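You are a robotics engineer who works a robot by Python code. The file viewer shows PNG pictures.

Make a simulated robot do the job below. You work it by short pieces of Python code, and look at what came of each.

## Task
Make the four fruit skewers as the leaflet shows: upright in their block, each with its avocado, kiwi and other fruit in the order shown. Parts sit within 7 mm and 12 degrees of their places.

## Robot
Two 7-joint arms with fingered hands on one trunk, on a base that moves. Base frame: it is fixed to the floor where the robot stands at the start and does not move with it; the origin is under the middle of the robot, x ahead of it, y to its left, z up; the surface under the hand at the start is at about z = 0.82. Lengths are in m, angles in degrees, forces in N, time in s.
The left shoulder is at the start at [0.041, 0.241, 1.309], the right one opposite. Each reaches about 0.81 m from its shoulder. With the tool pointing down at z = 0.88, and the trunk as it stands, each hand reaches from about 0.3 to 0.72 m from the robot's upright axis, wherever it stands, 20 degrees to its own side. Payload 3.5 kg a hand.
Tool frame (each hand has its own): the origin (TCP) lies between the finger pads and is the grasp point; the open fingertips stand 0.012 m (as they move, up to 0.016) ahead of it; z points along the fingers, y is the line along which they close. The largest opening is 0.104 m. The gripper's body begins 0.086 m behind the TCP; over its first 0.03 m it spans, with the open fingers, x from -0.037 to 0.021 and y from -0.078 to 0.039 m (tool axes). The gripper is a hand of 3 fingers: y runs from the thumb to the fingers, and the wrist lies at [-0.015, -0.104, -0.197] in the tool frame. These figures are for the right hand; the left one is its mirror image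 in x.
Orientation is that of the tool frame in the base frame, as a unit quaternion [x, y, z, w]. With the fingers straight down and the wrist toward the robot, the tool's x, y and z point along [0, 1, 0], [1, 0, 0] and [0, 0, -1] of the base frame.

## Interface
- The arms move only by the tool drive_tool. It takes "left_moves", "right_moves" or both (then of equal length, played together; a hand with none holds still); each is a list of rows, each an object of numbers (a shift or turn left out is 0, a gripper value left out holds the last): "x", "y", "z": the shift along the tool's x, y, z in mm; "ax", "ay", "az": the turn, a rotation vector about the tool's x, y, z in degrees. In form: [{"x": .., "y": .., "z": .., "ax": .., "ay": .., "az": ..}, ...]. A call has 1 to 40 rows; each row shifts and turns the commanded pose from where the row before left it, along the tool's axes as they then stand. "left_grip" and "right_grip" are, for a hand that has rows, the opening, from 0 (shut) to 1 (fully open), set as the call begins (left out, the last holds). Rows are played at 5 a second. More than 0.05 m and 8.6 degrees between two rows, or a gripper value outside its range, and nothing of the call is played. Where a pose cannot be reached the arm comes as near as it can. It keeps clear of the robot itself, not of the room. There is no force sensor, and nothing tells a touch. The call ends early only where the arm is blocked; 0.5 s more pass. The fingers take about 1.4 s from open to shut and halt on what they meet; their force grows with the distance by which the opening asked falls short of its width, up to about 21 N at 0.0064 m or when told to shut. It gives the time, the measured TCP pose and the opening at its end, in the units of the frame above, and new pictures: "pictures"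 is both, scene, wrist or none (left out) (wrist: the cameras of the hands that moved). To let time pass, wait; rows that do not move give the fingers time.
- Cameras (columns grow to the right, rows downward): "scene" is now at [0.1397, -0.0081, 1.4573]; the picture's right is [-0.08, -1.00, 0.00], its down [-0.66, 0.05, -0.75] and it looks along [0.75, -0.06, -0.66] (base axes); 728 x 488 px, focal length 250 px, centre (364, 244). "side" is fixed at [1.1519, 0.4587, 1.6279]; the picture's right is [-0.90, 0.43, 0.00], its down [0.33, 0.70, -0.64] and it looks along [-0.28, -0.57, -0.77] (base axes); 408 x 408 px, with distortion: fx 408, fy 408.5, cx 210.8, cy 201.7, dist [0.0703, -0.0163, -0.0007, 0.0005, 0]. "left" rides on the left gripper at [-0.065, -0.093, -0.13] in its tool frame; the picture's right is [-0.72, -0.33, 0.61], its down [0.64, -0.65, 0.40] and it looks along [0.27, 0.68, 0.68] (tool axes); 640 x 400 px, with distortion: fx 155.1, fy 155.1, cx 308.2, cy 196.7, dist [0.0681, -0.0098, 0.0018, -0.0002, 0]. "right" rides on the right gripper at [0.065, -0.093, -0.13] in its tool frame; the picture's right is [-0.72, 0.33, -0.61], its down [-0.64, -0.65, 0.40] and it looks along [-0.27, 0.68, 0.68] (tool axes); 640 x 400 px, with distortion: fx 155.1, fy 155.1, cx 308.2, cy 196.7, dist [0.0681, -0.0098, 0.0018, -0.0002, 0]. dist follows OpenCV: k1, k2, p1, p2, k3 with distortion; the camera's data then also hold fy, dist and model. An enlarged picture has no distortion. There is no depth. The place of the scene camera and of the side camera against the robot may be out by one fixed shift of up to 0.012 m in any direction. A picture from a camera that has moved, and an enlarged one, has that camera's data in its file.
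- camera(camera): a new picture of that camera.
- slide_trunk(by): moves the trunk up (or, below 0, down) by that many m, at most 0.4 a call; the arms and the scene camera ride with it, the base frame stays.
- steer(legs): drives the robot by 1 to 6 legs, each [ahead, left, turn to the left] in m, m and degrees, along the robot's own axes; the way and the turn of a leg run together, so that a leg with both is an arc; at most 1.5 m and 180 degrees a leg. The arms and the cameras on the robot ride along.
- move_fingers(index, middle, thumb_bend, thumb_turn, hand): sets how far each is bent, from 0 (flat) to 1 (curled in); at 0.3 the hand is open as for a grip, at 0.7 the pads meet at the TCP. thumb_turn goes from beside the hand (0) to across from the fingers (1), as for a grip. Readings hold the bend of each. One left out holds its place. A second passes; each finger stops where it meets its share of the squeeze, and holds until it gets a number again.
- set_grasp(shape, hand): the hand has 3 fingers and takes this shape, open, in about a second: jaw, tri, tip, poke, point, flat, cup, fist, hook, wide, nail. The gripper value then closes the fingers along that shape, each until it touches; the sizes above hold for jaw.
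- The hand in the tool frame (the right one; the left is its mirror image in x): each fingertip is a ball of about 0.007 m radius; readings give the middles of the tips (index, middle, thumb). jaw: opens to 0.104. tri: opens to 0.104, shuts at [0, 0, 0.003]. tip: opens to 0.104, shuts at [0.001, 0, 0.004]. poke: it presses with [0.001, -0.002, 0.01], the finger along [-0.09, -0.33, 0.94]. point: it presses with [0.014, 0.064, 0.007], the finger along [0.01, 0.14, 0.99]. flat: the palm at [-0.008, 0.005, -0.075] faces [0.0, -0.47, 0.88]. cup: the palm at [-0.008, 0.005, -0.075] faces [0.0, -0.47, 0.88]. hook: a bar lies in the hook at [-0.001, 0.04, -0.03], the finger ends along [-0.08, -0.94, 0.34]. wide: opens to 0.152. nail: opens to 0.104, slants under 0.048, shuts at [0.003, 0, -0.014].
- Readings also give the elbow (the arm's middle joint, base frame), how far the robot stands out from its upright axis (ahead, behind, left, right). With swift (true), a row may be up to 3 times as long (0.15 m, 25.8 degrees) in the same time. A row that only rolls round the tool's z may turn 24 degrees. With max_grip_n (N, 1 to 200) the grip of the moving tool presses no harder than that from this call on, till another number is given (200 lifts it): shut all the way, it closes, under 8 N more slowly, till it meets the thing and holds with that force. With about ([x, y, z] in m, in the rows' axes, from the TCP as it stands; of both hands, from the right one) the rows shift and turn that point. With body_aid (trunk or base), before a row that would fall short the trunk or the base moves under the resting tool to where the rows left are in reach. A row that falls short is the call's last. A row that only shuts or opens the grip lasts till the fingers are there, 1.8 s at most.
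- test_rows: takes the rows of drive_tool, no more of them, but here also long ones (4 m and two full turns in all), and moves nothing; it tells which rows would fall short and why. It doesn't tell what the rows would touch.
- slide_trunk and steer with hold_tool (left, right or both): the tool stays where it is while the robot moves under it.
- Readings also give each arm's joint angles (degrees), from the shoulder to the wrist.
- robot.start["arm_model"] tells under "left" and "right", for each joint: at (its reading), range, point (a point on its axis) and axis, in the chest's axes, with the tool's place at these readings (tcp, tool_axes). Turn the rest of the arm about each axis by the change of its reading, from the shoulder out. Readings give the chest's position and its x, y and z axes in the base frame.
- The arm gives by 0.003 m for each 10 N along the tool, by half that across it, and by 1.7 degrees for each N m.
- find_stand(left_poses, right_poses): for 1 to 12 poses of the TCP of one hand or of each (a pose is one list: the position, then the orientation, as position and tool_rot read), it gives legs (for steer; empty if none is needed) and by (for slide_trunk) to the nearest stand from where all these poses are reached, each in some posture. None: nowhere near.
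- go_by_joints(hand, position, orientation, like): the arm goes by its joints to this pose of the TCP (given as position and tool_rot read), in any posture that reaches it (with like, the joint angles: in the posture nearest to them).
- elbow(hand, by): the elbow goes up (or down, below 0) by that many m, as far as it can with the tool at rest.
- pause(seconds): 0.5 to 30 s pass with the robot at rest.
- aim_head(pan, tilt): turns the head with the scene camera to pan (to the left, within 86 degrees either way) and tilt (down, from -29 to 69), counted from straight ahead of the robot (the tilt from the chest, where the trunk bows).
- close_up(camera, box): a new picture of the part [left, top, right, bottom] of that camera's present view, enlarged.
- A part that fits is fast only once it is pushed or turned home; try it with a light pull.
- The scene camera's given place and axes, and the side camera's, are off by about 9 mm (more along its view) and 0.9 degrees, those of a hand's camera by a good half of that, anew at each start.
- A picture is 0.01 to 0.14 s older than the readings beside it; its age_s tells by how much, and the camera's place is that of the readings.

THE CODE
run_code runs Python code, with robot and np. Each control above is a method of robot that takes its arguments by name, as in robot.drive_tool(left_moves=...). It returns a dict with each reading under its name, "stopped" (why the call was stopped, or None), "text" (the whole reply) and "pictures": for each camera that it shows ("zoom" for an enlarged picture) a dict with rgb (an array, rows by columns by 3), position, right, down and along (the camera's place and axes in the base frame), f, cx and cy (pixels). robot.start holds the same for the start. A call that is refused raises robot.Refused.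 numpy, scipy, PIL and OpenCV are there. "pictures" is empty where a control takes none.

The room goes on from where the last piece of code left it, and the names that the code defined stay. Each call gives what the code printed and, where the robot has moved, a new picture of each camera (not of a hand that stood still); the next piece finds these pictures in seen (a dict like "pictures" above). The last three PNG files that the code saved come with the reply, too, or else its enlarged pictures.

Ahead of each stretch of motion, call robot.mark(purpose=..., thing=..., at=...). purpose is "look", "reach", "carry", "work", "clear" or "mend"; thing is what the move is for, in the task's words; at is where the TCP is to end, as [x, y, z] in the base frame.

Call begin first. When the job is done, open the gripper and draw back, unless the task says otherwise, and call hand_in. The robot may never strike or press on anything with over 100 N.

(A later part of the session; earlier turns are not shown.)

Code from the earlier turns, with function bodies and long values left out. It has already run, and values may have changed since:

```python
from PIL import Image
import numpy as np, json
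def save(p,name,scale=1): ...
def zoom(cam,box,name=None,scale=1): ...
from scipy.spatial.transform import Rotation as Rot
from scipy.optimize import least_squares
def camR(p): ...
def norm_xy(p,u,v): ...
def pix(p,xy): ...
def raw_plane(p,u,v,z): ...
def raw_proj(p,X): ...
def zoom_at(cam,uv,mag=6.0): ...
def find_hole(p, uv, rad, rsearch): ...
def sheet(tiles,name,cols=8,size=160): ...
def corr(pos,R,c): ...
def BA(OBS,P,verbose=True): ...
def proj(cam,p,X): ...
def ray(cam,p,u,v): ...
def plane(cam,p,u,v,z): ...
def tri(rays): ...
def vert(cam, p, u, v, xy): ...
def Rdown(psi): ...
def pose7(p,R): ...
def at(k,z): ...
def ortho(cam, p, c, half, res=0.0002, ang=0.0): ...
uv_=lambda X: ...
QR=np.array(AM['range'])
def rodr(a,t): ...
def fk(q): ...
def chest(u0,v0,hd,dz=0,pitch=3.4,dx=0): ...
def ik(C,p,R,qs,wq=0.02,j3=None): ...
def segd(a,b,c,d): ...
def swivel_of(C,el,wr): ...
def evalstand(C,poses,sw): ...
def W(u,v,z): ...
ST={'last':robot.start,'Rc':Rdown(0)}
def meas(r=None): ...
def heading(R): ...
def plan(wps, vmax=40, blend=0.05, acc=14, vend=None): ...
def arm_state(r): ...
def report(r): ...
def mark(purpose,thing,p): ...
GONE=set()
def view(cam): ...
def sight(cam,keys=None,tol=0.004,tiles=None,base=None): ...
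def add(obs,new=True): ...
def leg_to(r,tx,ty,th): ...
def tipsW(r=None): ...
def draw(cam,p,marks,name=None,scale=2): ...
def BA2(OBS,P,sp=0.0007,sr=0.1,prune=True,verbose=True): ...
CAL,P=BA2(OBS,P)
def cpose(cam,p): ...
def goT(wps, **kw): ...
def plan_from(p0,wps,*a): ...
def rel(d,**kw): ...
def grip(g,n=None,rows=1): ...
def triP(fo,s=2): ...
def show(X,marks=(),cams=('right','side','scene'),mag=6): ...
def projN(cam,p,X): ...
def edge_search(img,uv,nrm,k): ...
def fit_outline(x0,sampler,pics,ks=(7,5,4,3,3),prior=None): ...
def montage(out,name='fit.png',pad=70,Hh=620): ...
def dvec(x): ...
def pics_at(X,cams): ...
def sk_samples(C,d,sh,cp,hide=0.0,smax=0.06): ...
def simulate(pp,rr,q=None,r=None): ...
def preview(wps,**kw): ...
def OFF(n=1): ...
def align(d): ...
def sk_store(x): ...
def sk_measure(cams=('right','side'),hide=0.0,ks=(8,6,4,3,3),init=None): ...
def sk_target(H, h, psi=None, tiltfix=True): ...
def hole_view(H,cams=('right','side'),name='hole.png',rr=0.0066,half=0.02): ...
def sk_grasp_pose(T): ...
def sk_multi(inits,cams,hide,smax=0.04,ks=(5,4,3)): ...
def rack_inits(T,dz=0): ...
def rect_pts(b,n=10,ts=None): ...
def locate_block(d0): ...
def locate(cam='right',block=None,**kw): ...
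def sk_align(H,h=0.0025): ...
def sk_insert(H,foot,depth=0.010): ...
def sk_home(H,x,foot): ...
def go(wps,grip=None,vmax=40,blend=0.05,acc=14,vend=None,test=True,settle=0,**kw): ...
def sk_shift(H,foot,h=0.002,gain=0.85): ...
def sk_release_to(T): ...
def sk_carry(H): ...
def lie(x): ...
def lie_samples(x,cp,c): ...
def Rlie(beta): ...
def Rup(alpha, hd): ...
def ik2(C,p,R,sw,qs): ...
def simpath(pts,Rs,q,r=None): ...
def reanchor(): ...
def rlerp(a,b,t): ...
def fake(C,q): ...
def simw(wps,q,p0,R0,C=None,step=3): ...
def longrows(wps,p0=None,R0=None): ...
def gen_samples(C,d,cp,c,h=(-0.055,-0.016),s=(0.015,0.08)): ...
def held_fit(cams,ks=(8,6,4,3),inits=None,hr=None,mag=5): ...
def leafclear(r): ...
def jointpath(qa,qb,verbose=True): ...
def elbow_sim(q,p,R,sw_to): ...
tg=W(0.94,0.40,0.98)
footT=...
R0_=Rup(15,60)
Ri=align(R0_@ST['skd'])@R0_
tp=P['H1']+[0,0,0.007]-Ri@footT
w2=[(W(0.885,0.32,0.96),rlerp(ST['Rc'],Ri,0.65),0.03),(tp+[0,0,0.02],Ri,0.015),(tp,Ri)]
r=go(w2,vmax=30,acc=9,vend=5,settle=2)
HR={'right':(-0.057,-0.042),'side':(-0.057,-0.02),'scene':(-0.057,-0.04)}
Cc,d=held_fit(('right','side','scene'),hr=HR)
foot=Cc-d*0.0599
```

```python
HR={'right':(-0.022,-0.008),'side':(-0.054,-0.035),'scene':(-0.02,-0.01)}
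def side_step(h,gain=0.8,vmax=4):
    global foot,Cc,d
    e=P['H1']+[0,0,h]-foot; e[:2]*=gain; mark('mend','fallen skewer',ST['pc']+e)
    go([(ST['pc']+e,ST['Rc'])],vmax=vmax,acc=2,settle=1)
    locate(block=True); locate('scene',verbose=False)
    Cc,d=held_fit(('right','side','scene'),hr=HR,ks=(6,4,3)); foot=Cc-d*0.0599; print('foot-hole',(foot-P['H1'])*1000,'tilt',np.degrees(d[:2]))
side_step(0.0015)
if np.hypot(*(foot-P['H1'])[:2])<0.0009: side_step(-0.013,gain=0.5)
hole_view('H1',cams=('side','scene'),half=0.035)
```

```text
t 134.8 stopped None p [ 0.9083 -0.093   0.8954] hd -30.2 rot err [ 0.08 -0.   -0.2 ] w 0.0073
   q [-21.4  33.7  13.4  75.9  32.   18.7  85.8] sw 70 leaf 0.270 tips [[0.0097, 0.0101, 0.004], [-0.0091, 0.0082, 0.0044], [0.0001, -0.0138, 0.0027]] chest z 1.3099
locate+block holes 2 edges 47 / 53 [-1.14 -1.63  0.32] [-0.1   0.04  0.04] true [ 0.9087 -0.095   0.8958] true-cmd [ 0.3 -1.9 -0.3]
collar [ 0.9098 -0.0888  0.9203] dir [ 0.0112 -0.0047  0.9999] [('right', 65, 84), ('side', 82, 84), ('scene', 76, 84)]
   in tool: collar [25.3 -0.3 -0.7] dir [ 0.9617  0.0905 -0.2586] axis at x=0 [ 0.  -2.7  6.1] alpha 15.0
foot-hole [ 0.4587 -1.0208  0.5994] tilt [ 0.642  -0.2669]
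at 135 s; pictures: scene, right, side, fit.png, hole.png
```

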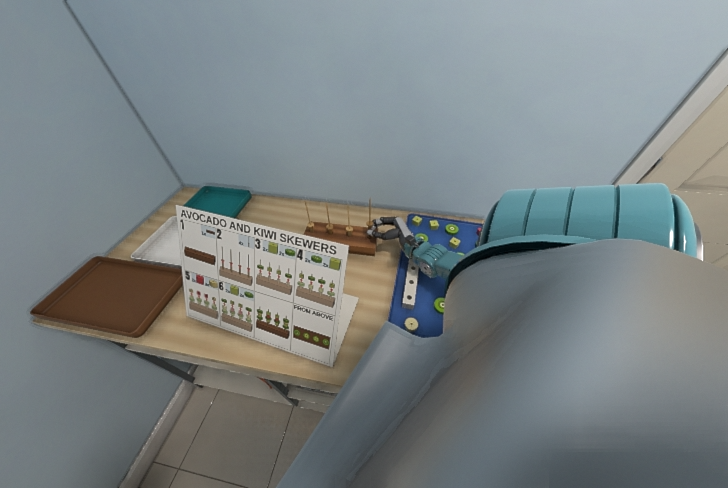

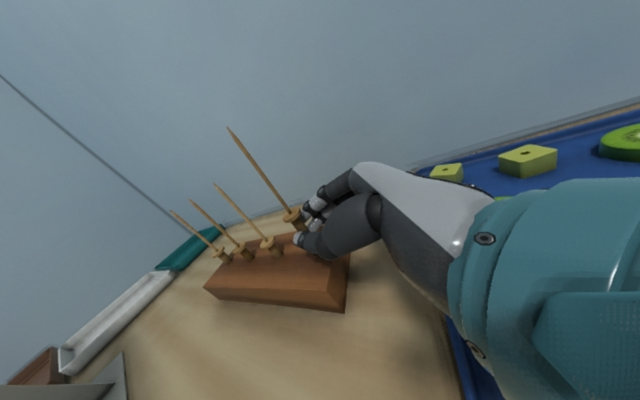

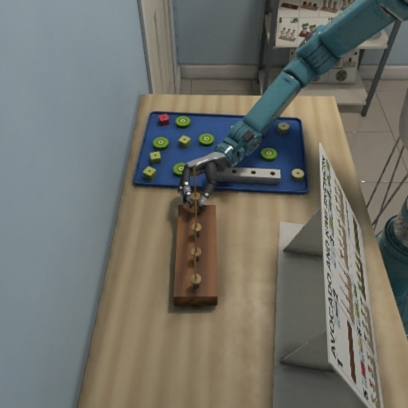

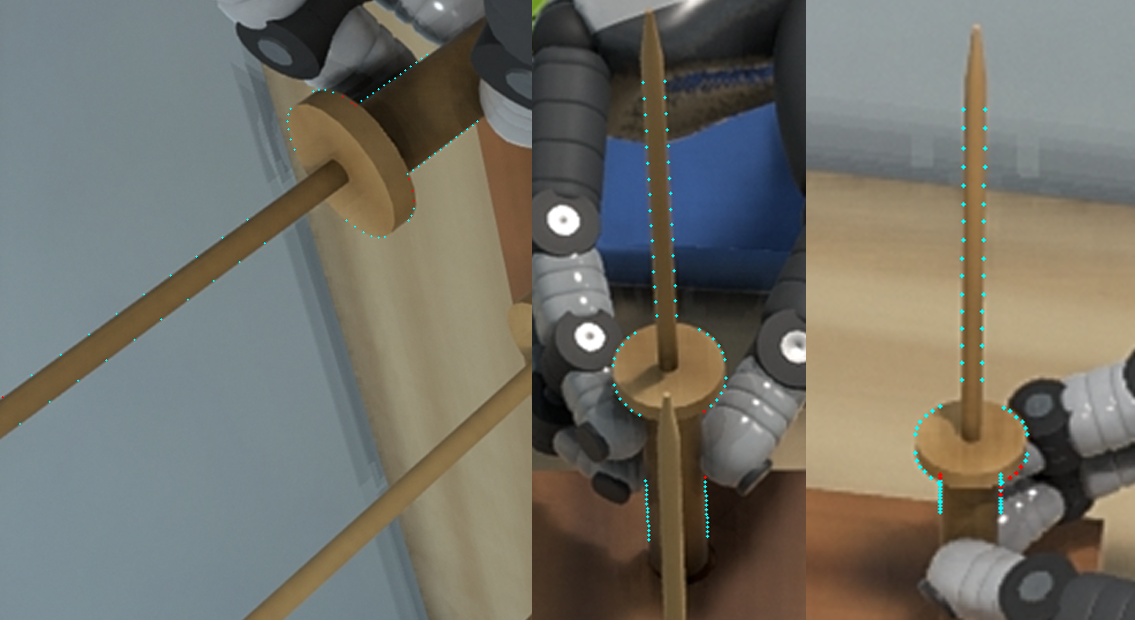

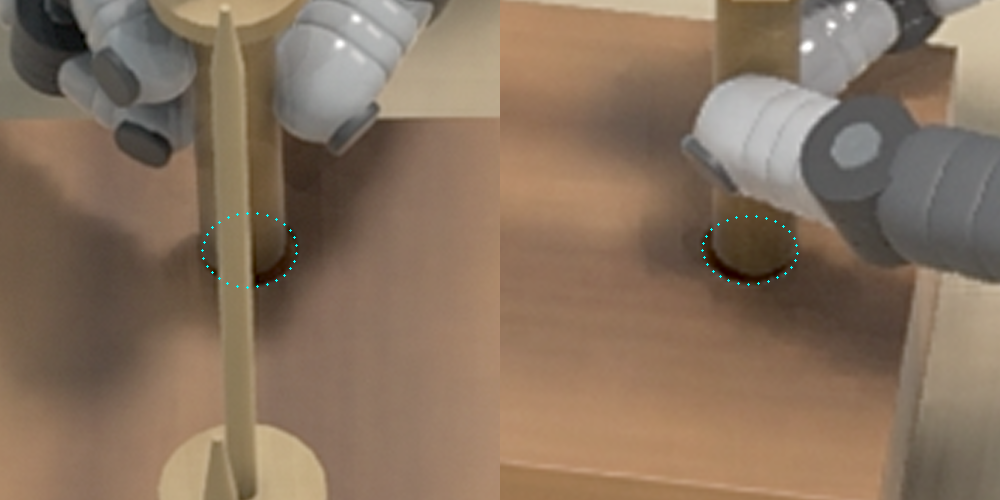

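```python
e=P['H1']-foot; a_=ST['pc']+np.r_[e[:2]*0.8,-0.0008]; b_=a_+[0,0,-0.0135]; mark('mend','fallen skewer',b_)
go([(a_,ST['Rc'],0.0004),(b_,ST['Rc'])],vmax=4,acc=1.5,settle=1)
locate(block=True); locate('scene',verbose=False)
HR['side']=(-0.042,-0.03)
Cc,d=held_fit(('right','side','scene'),hr=HR,ks=(8,6,4,3)); foot=Cc-d*0.0599; print('foot-hole',(foot-P['H1'])*1000,'tilt',np.degrees(d[:2]))
hole_view('H1',cams=('side','scene'),half=0.035)
```

```text
t 136.4 stopped None p [ 0.9084 -0.0907  0.8817] hd -30.2 rot err [ 0.08 -0.   -0.2 ] w 0.0073
   q [-19.2  33.7  11.   71.6  31.4  21.5  86.4] sw 71 leaf 0.272 tips [[0.0097, 0.0101, 0.004], [-0.0091, 0.0082, 0.0044], [0.0001, -0.0138, 0.0027]] chest z 1.3099
locate+block holes 2 edges 46 / 48 [-1.04 -2.46 -0.25] [ 0.01  0.01 -0.03] true [ 0.9089 -0.0939  0.8813] true-cmd [ 0.8 -1.6 -0.5]
collar [ 0.9099 -0.0876  0.9057] dir [ 0.0115 -0.0057  0.9999] [('right', 65, 84), ('side', 74, 84), ('scene', 66, 84)]
   in tool: collar [25.2 -0.4 -0.7] dir [ 0.9615  0.0895 -0.2598] axis at x=0 [ 0.  -2.7  6.1] alpha 15.1
foot-hole [  0.5425   0.1911 -13.9553] tilt [ 0.6567 -0.3258]
at 136 s; pictures: scene, right, side, fit.png, hole.png
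```

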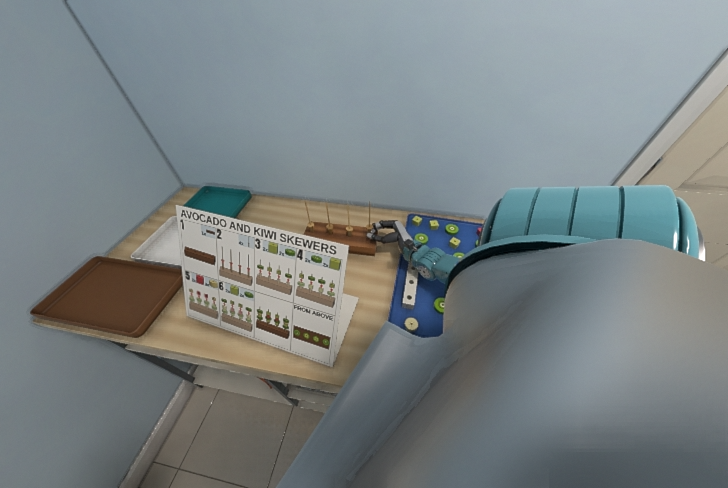

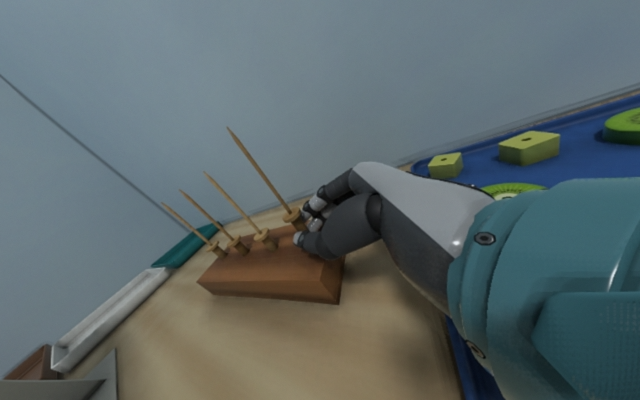

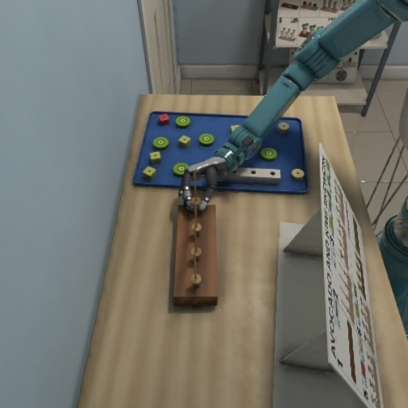

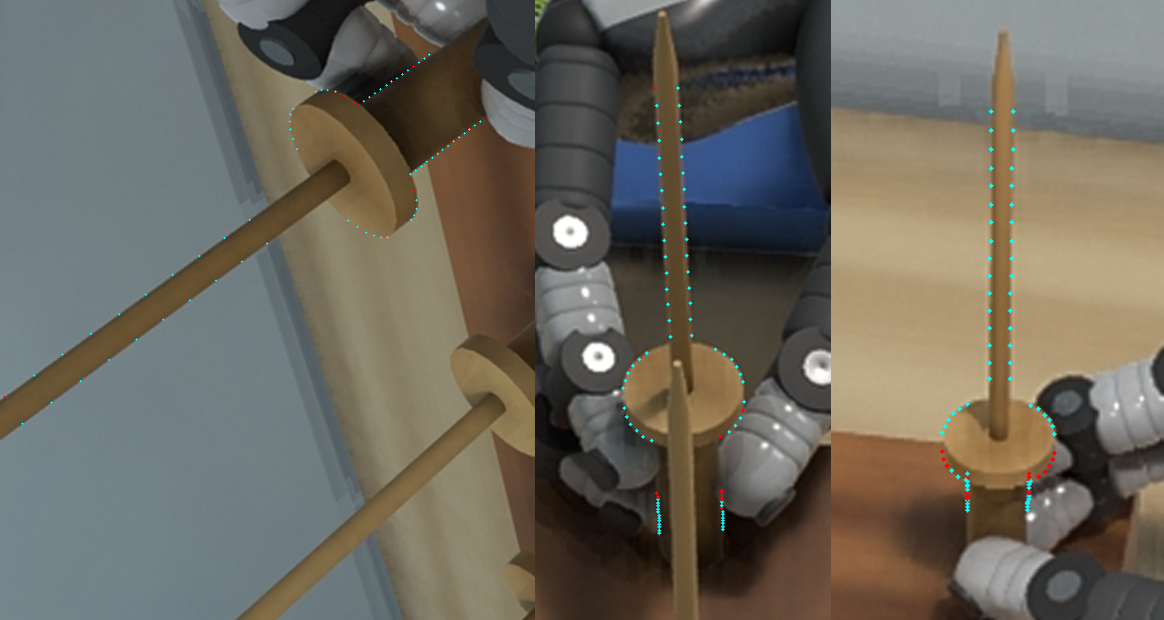

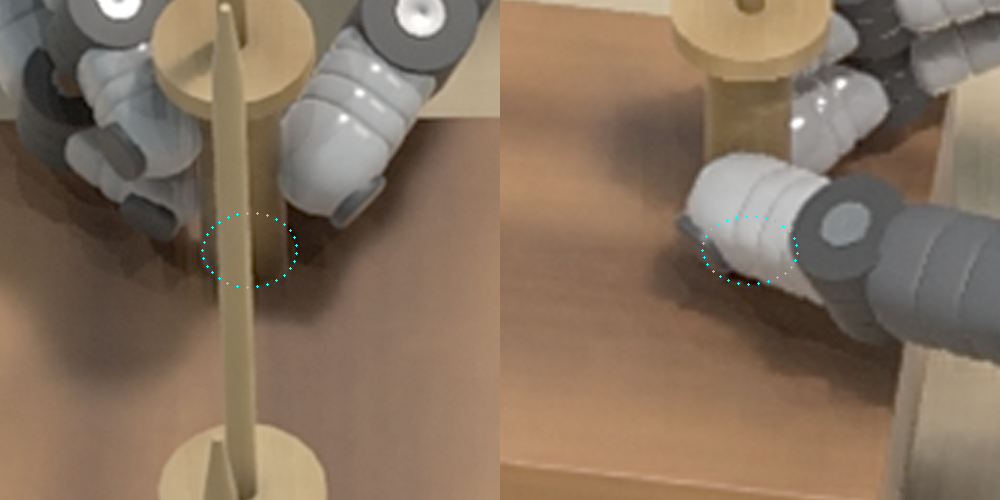

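```python
for c in ['scene','side','right']:
    p=view(c); Image.fromarray(p['rgb'].astype(np.uint8)).resize((p['rgb'].shape[1]*2,p['rgb'].shape[0]*2),Image.BICUBIC).save(c+'_now.png')
```

```text
at 136 s; pictures: scene_now.png, side_now.png, right_now.png
```

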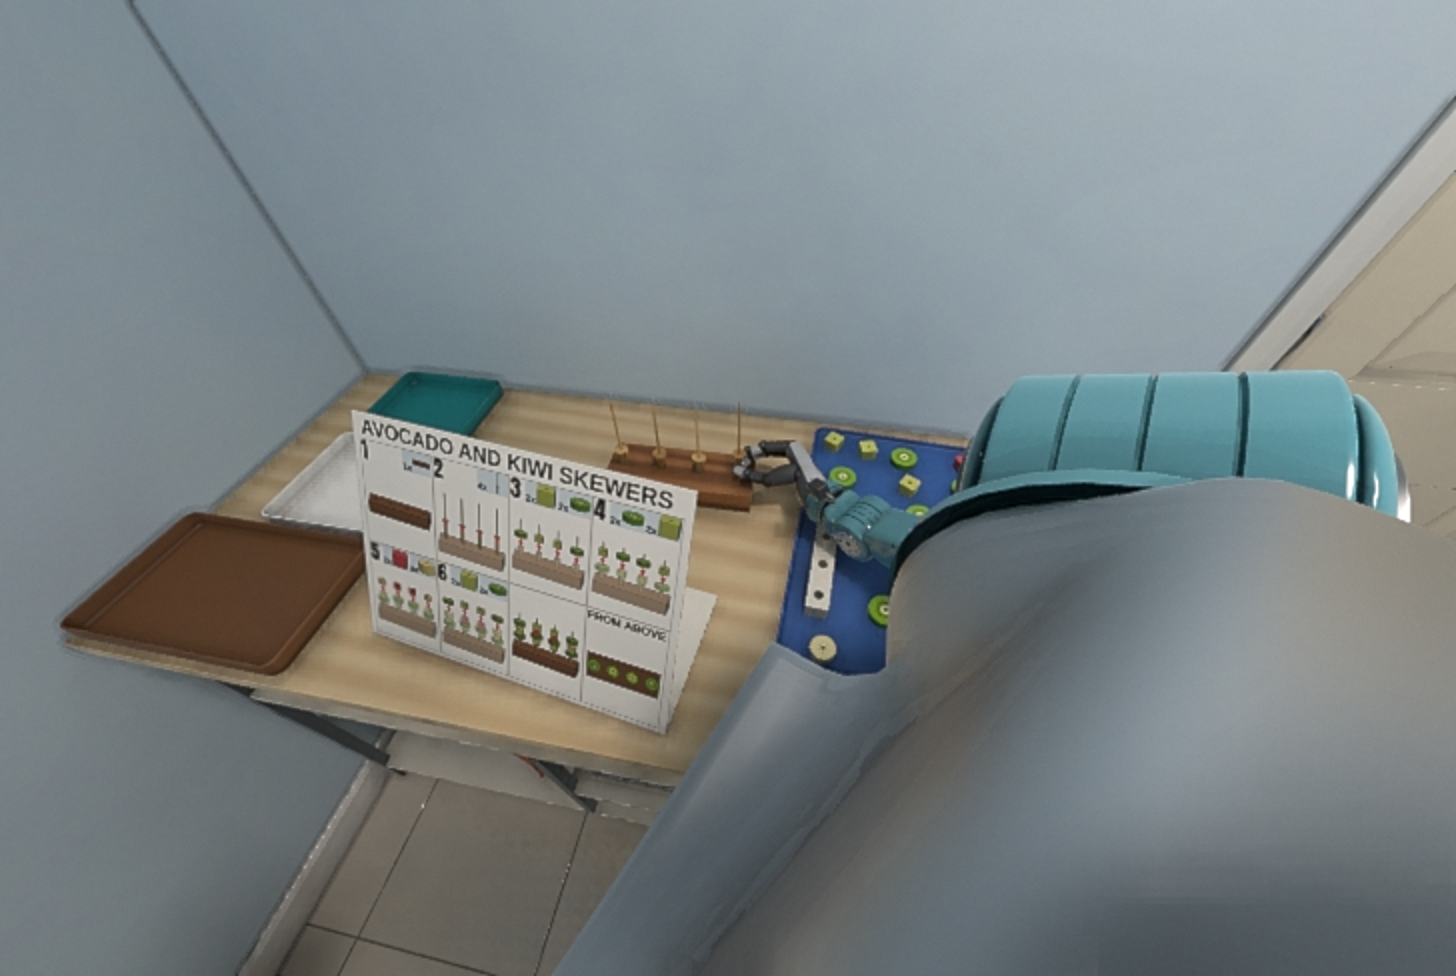

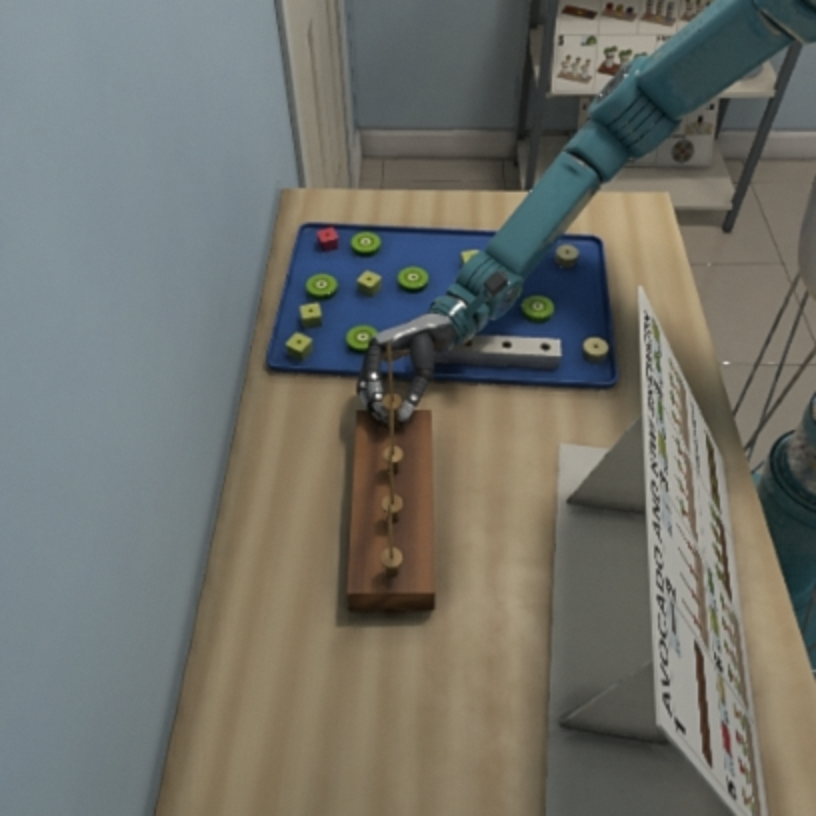

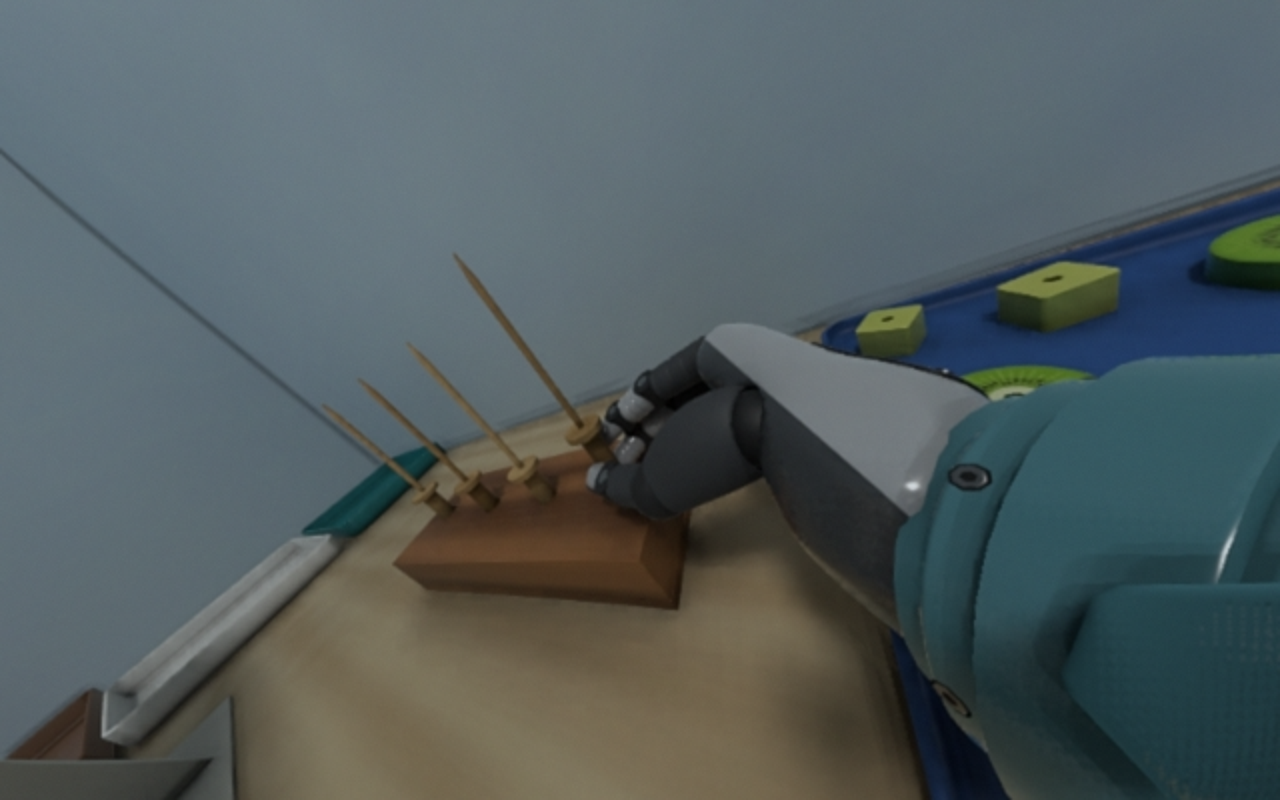

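```python
mark('clear','skewer',ST['pc'])
r=grip(0.36)
GONE.add('H1')
locate()
x,foot=sk_measure(init=(at('H1',0.890),np.array([0,0,1.])))
show(at('H1',0.89),cams=('right','side'),mag=4)
```

```text
t 137.9 stopped None p [ 0.9084 -0.0908  0.8817] hd -30.2 rot err [ 0.08 -0.   -0.2 ] w 0.0382
   q [-19.2  33.7  11.   71.6  31.4  21.5  86.4] sw 71 leaf 0.272 tips [[0.0087, 0.0268, 0.004], [-0.0086, 0.0263, 0.0039], [-0.0003, -0.0267, 0.0027]] chest z 1.3099
locate+block holes 2 edges 45 / 48 [-0.99 -2.57 -0.23] [ 0.02  0.01 -0.02] true [ 0.9089 -0.094   0.8813] true-cmd [ 0.8 -1.7 -0.5]
collar [ 0.9085 -0.0877  0.8899] tilt deg [-0.05  0.02] foot [ 0.9085 -0.0877  0.83  ] [('right', 47, 96), ('side', 56, 96)] in tool [ 9.9 -2.9  2.8]
at 138 s; pictures: scene, right, side, fit.png, right.png, side.png
```

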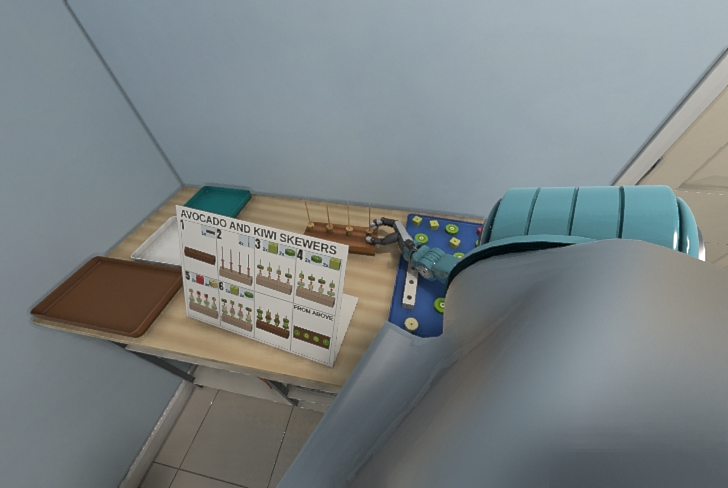

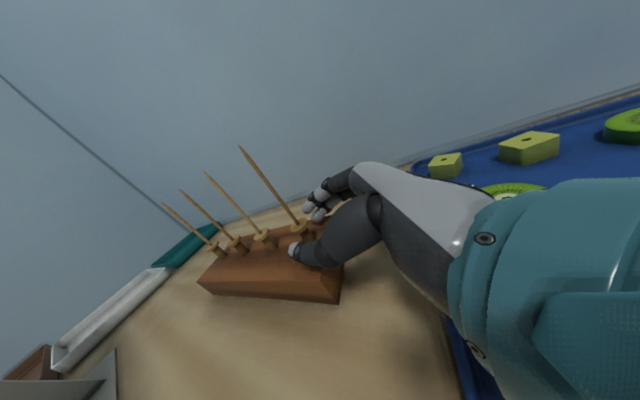

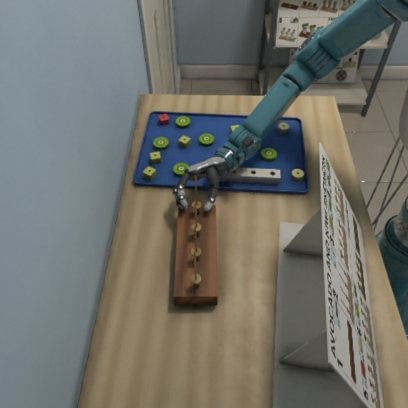

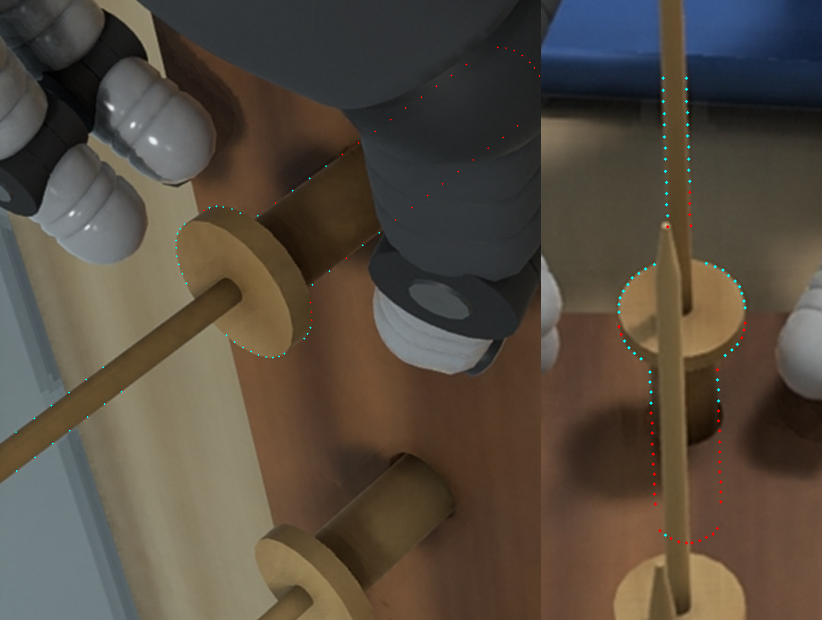

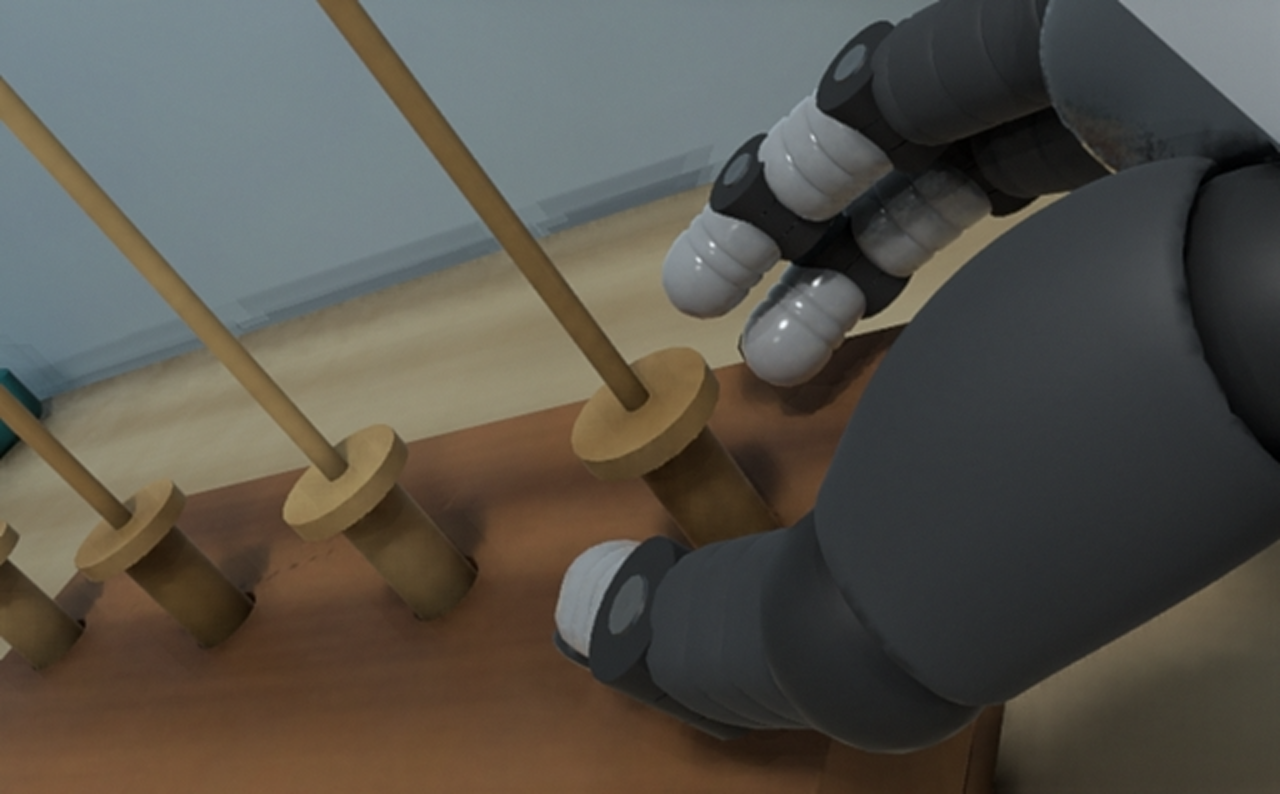

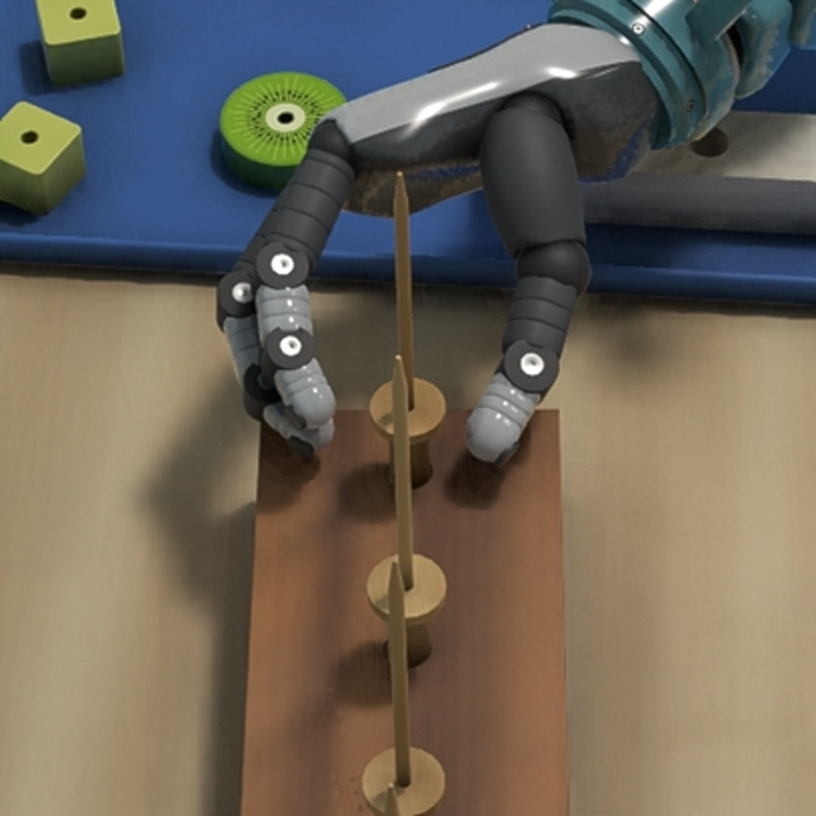

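```python
C,q,el,wr=arm_state(ST['last'])
p0=ST['pc'].copy(); R0=ST['Rc'].copy()
psiB=-25.2
for name,wps in {
 'a':[(p0-R0[:,2]*0.04+[0,0,0.01],R0),(W(0.86,0.25,0.95),rlerp(R0,Rdown(psiB),0.5)),(at('K4',0.92),Rdown(psiB)),(at('K4',0.87),Rdown(psiB))],
 }.items():
    print(name); o=simw(wps,q,p0,R0,step=1)
    rows,Rn,pp,rr=plan_from(ST['pc'],wps,40,0.05,14,None)
    print(robot.test_rows(right_moves=rows)['text'])
print(QR)
```

```text
a
0 [0.84 0.35 0.88] [-21.  34.  12.  73.  32.  21.  86.] 72 0.275
1 [0.84 0.34 0.89] [-24.  34.  14.  76.  32.  21.  87.] 74 0.284
2 [0.84 0.32 0.9 ] [-29.  36.  16.  79.  33.  22.  88.] 79 0.299
3 [0.84 0.31 0.91] [-34.  36.  21.  85.  33.  13.  86.] 80 0.299
4 [0.85 0.3  0.92] [-38.  37.  26.  91.  33.   3.  84.] 80 0.295
5 [0.85 0.28 0.93] [-42.  38.  30.  97.  32.  -6.  83.] 81 0.292
6 [0.85 0.27 0.93] [-46.  41.  34. 101.  32. -14.  83.] 83 0.29
7 [0.86 0.26 0.94] [-49.  43.  37. 103.  31. -21.  83.] 85 0.288
8 [0.86 0.25 0.94] [-52.  46.  39. 105.  31. -28.  83.] 87 0.287
9 [0.87 0.24 0.94] [-54.  50.  40. 105.  31. -34.  83.] 89 0.284
10 [0.87 0.23 0.94] [-56.  53.  41. 105.  31. -40.  82.] 91 0.281
11 [0.88 0.22 0.93] [-56.  57.  40. 104.  31. -45.  82.] 93 0.276
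12 [0.88 0.21 0.92] [-56.  62.  38. 103.  31. -51.  82.] 96 0.268
13 [0.89 0.2  0.92] [-55.  66.  34. 101.  31. -54.  82.] 99 0.261
14 [0.89 0.2  0.89] [-52.  67.  27.  97.  29. -50.  85.] 103 0.265
15 [0.89 0.2  0.88] [-48.  68.  21.  94.  27. -48.  87.] 104 0.265
16 [0.89 0.2  0.87] [-47.  68.  19.  93.  27. -48.  88.] 105 0.265
16 [0.89 0.2  0.87] [-47.  68.  19.  93.  27. -48.  88.] 105 0.265
every row is in reach
right fingertips at the last pose, as now bent (base frame): [[0.903, -0.261, 0.865], [0.896, -0.277, 0.865], [0.852, -0.247, 0.866]]
[[ -66.  170.]
 [ -23.  147.]
 [-147.  147.]
 [   2.  144.]
 [-164.  164.]
 [-115.  115.]
 [-172.  172.]]
at 138 s; pictures: scene, side
```

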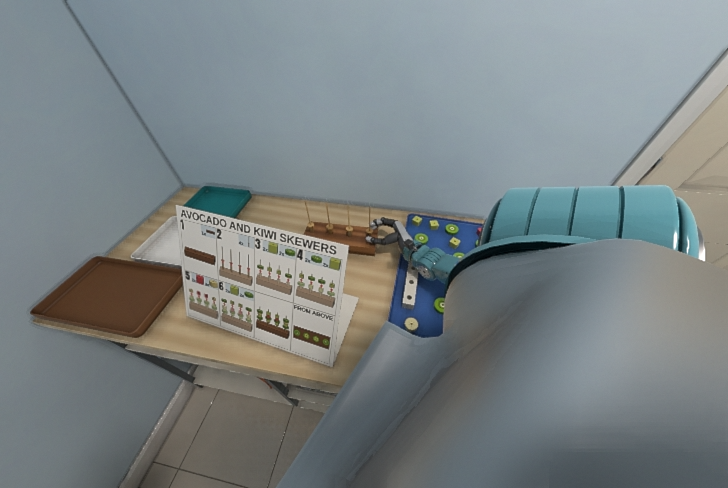

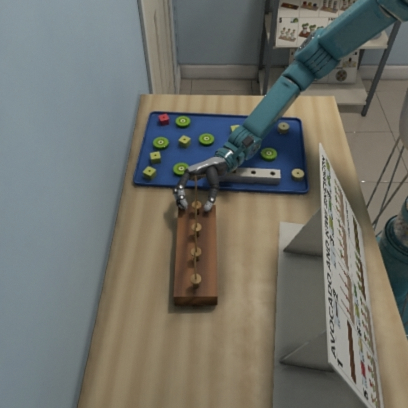

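```python
tgt=at('K4',0.865)
mark('reach','kiwi slice',at('K4',0.84))
go([(p0-R0[:,2]*0.04+[0,0,0.012],R0),(W(0.86,0.25,0.95),rlerp(R0,Rdown(psiB),0.5)),(at('K4',0.92),Rdown(psiB)),(tgt,Rdown(psiB))],grip=0.56,settle=1)
p,R=locate(block=False)
print(np.degrees(Rot.from_matrix(R@Rdown(psiB).T).as_rotvec()))
tips=np.array(ST['last']['right_fingertips'])
show(P['K4'],marks=[P['K4']],mag=4)
```

```text
t 141.7 stopped None p [ 0.8775 -0.2586  0.8632] hd -25.1 rot err [0.04 0.16 0.13] w 0.056
   q [-37.   57.4  20.4  91.9  24.4 -51.8  74.7] sw 89 leaf 0.266 tips [[0.0089, 0.036, 0.0037], [-0.0092, 0.0357, 0.0038], [0.0004, -0.0372, 0.0032]] chest z 1.3122
locate right 7 [-0.31 -0.26  1.41] [ 0.07 -0.    0.04] max 0.27
   true [ 0.8776 -0.2583  0.8649] true-cmd [ 1.2  0.6 -0.1] rot [-0.02 -0.01  0.24]
[-0.0162 -0.0062  0.2396]
Traceback (most recent call last):
  File "code86", line 7, in <module>
    show(P['K4'],marks=[P['K4']],mag=4)
    ~~~~^^^^^^^^^^^^^^^^^^^^^^^^^^^^^^^
  File "code25", line 10, in show
    b=view(cam); p=zoom_at(cam,proj(cam,b,X),mag); ZP[cam]=p; draw(cam,p,marks,cam+'.png',2)
                                                              ~~~~^^^^^^^^^^^^^^^^^^^^^^^^^^
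  File "code18", line 44, in draw
    for X,rad in marks:
        ^^^^^
ValueError: too many values to unpack (expected 2)
at 142 s; pictures: scene, right, side, 1856_zoom.png, 1857_zoom.png, 1860_zoom.png
```

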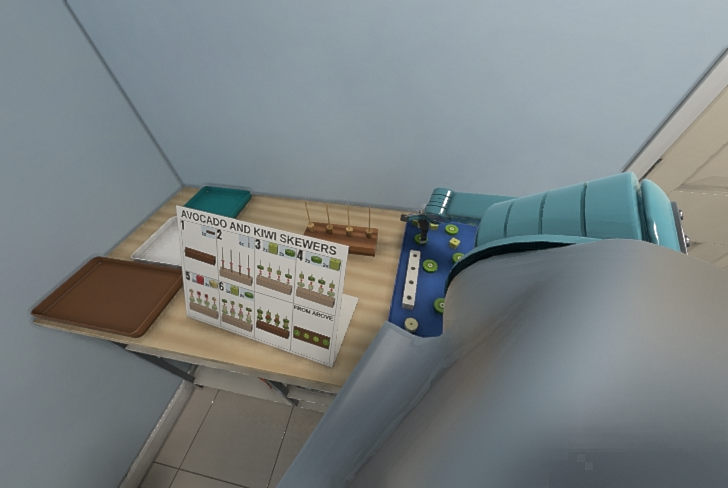

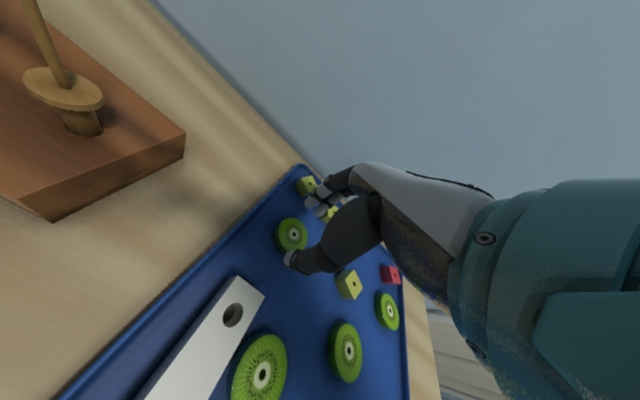

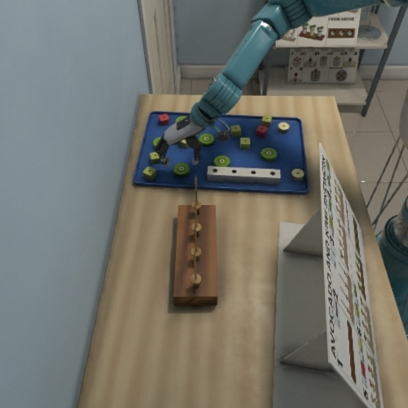

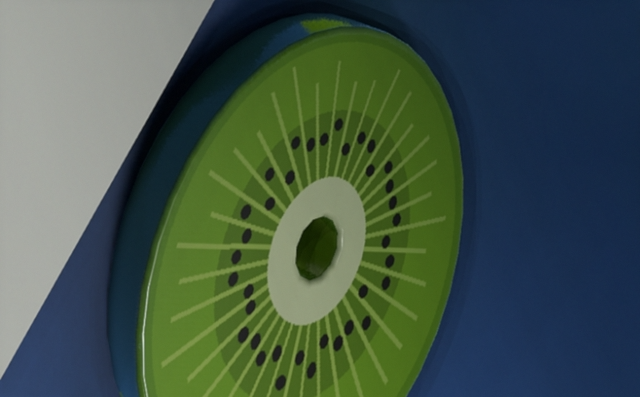

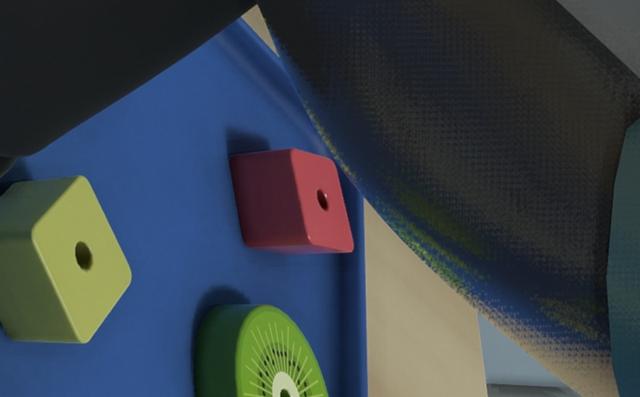

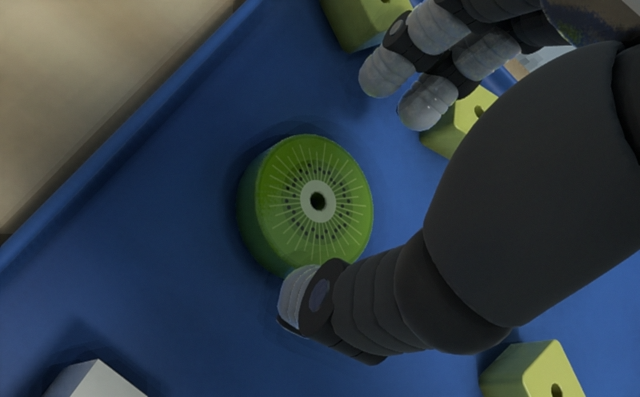

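```python
def to_true(target,gain=1.0):
    return ST['pc']+(np.array(target)-ST['true'][0])*gain
go([(to_true(at('K4',0.8378)),ST['Rc'])],vend=8)
GONE.add('K4')
r=grip(0.0,n=5)
p,R=locate(block=False)
show(P['K4'],marks=[(P['K4'],0.003)],mag=5)
```

```text
t 142.7 stopped None p [ 0.8769 -0.2581  0.836 ] hd -25.1 rot err [0.04 0.16 0.13] w 0.056
   q [-31.7  55.4  15.   86.9  21.7 -48.9  74.5] sw 88 leaf 0.270 tips [[0.0089, 0.036, 0.0037], [-0.0092, 0.0357, 0.0038], [0.0004, -0.0372, 0.0032]] chest z 1.3121
t 144.0 stopped None p [ 0.8768 -0.2578  0.8365] hd -25.1 rot err [0.   0.   0.13] w 0.0371
   q [-31.7  55.4  15.1  87.   21.7 -48.9  74.5] sw 88 leaf 0.270 tips [[0.0089, 0.0263, 0.0035], [-0.0091, 0.0257, 0.0044], [-0.0001, -0.0272, 0.0038]] chest z 1.3121
locate right 5 [1.31 0.52 0.44] [-0.01 -0.01  0.01] max 0.16
   true [ 0.8778 -0.2586  0.8383] true-cmd [2.6 0.8 0.5] rot [0.15 0.05 0.15]
at 144 s; pictures: scene, right, side, right.png, side.png, scene.png
```

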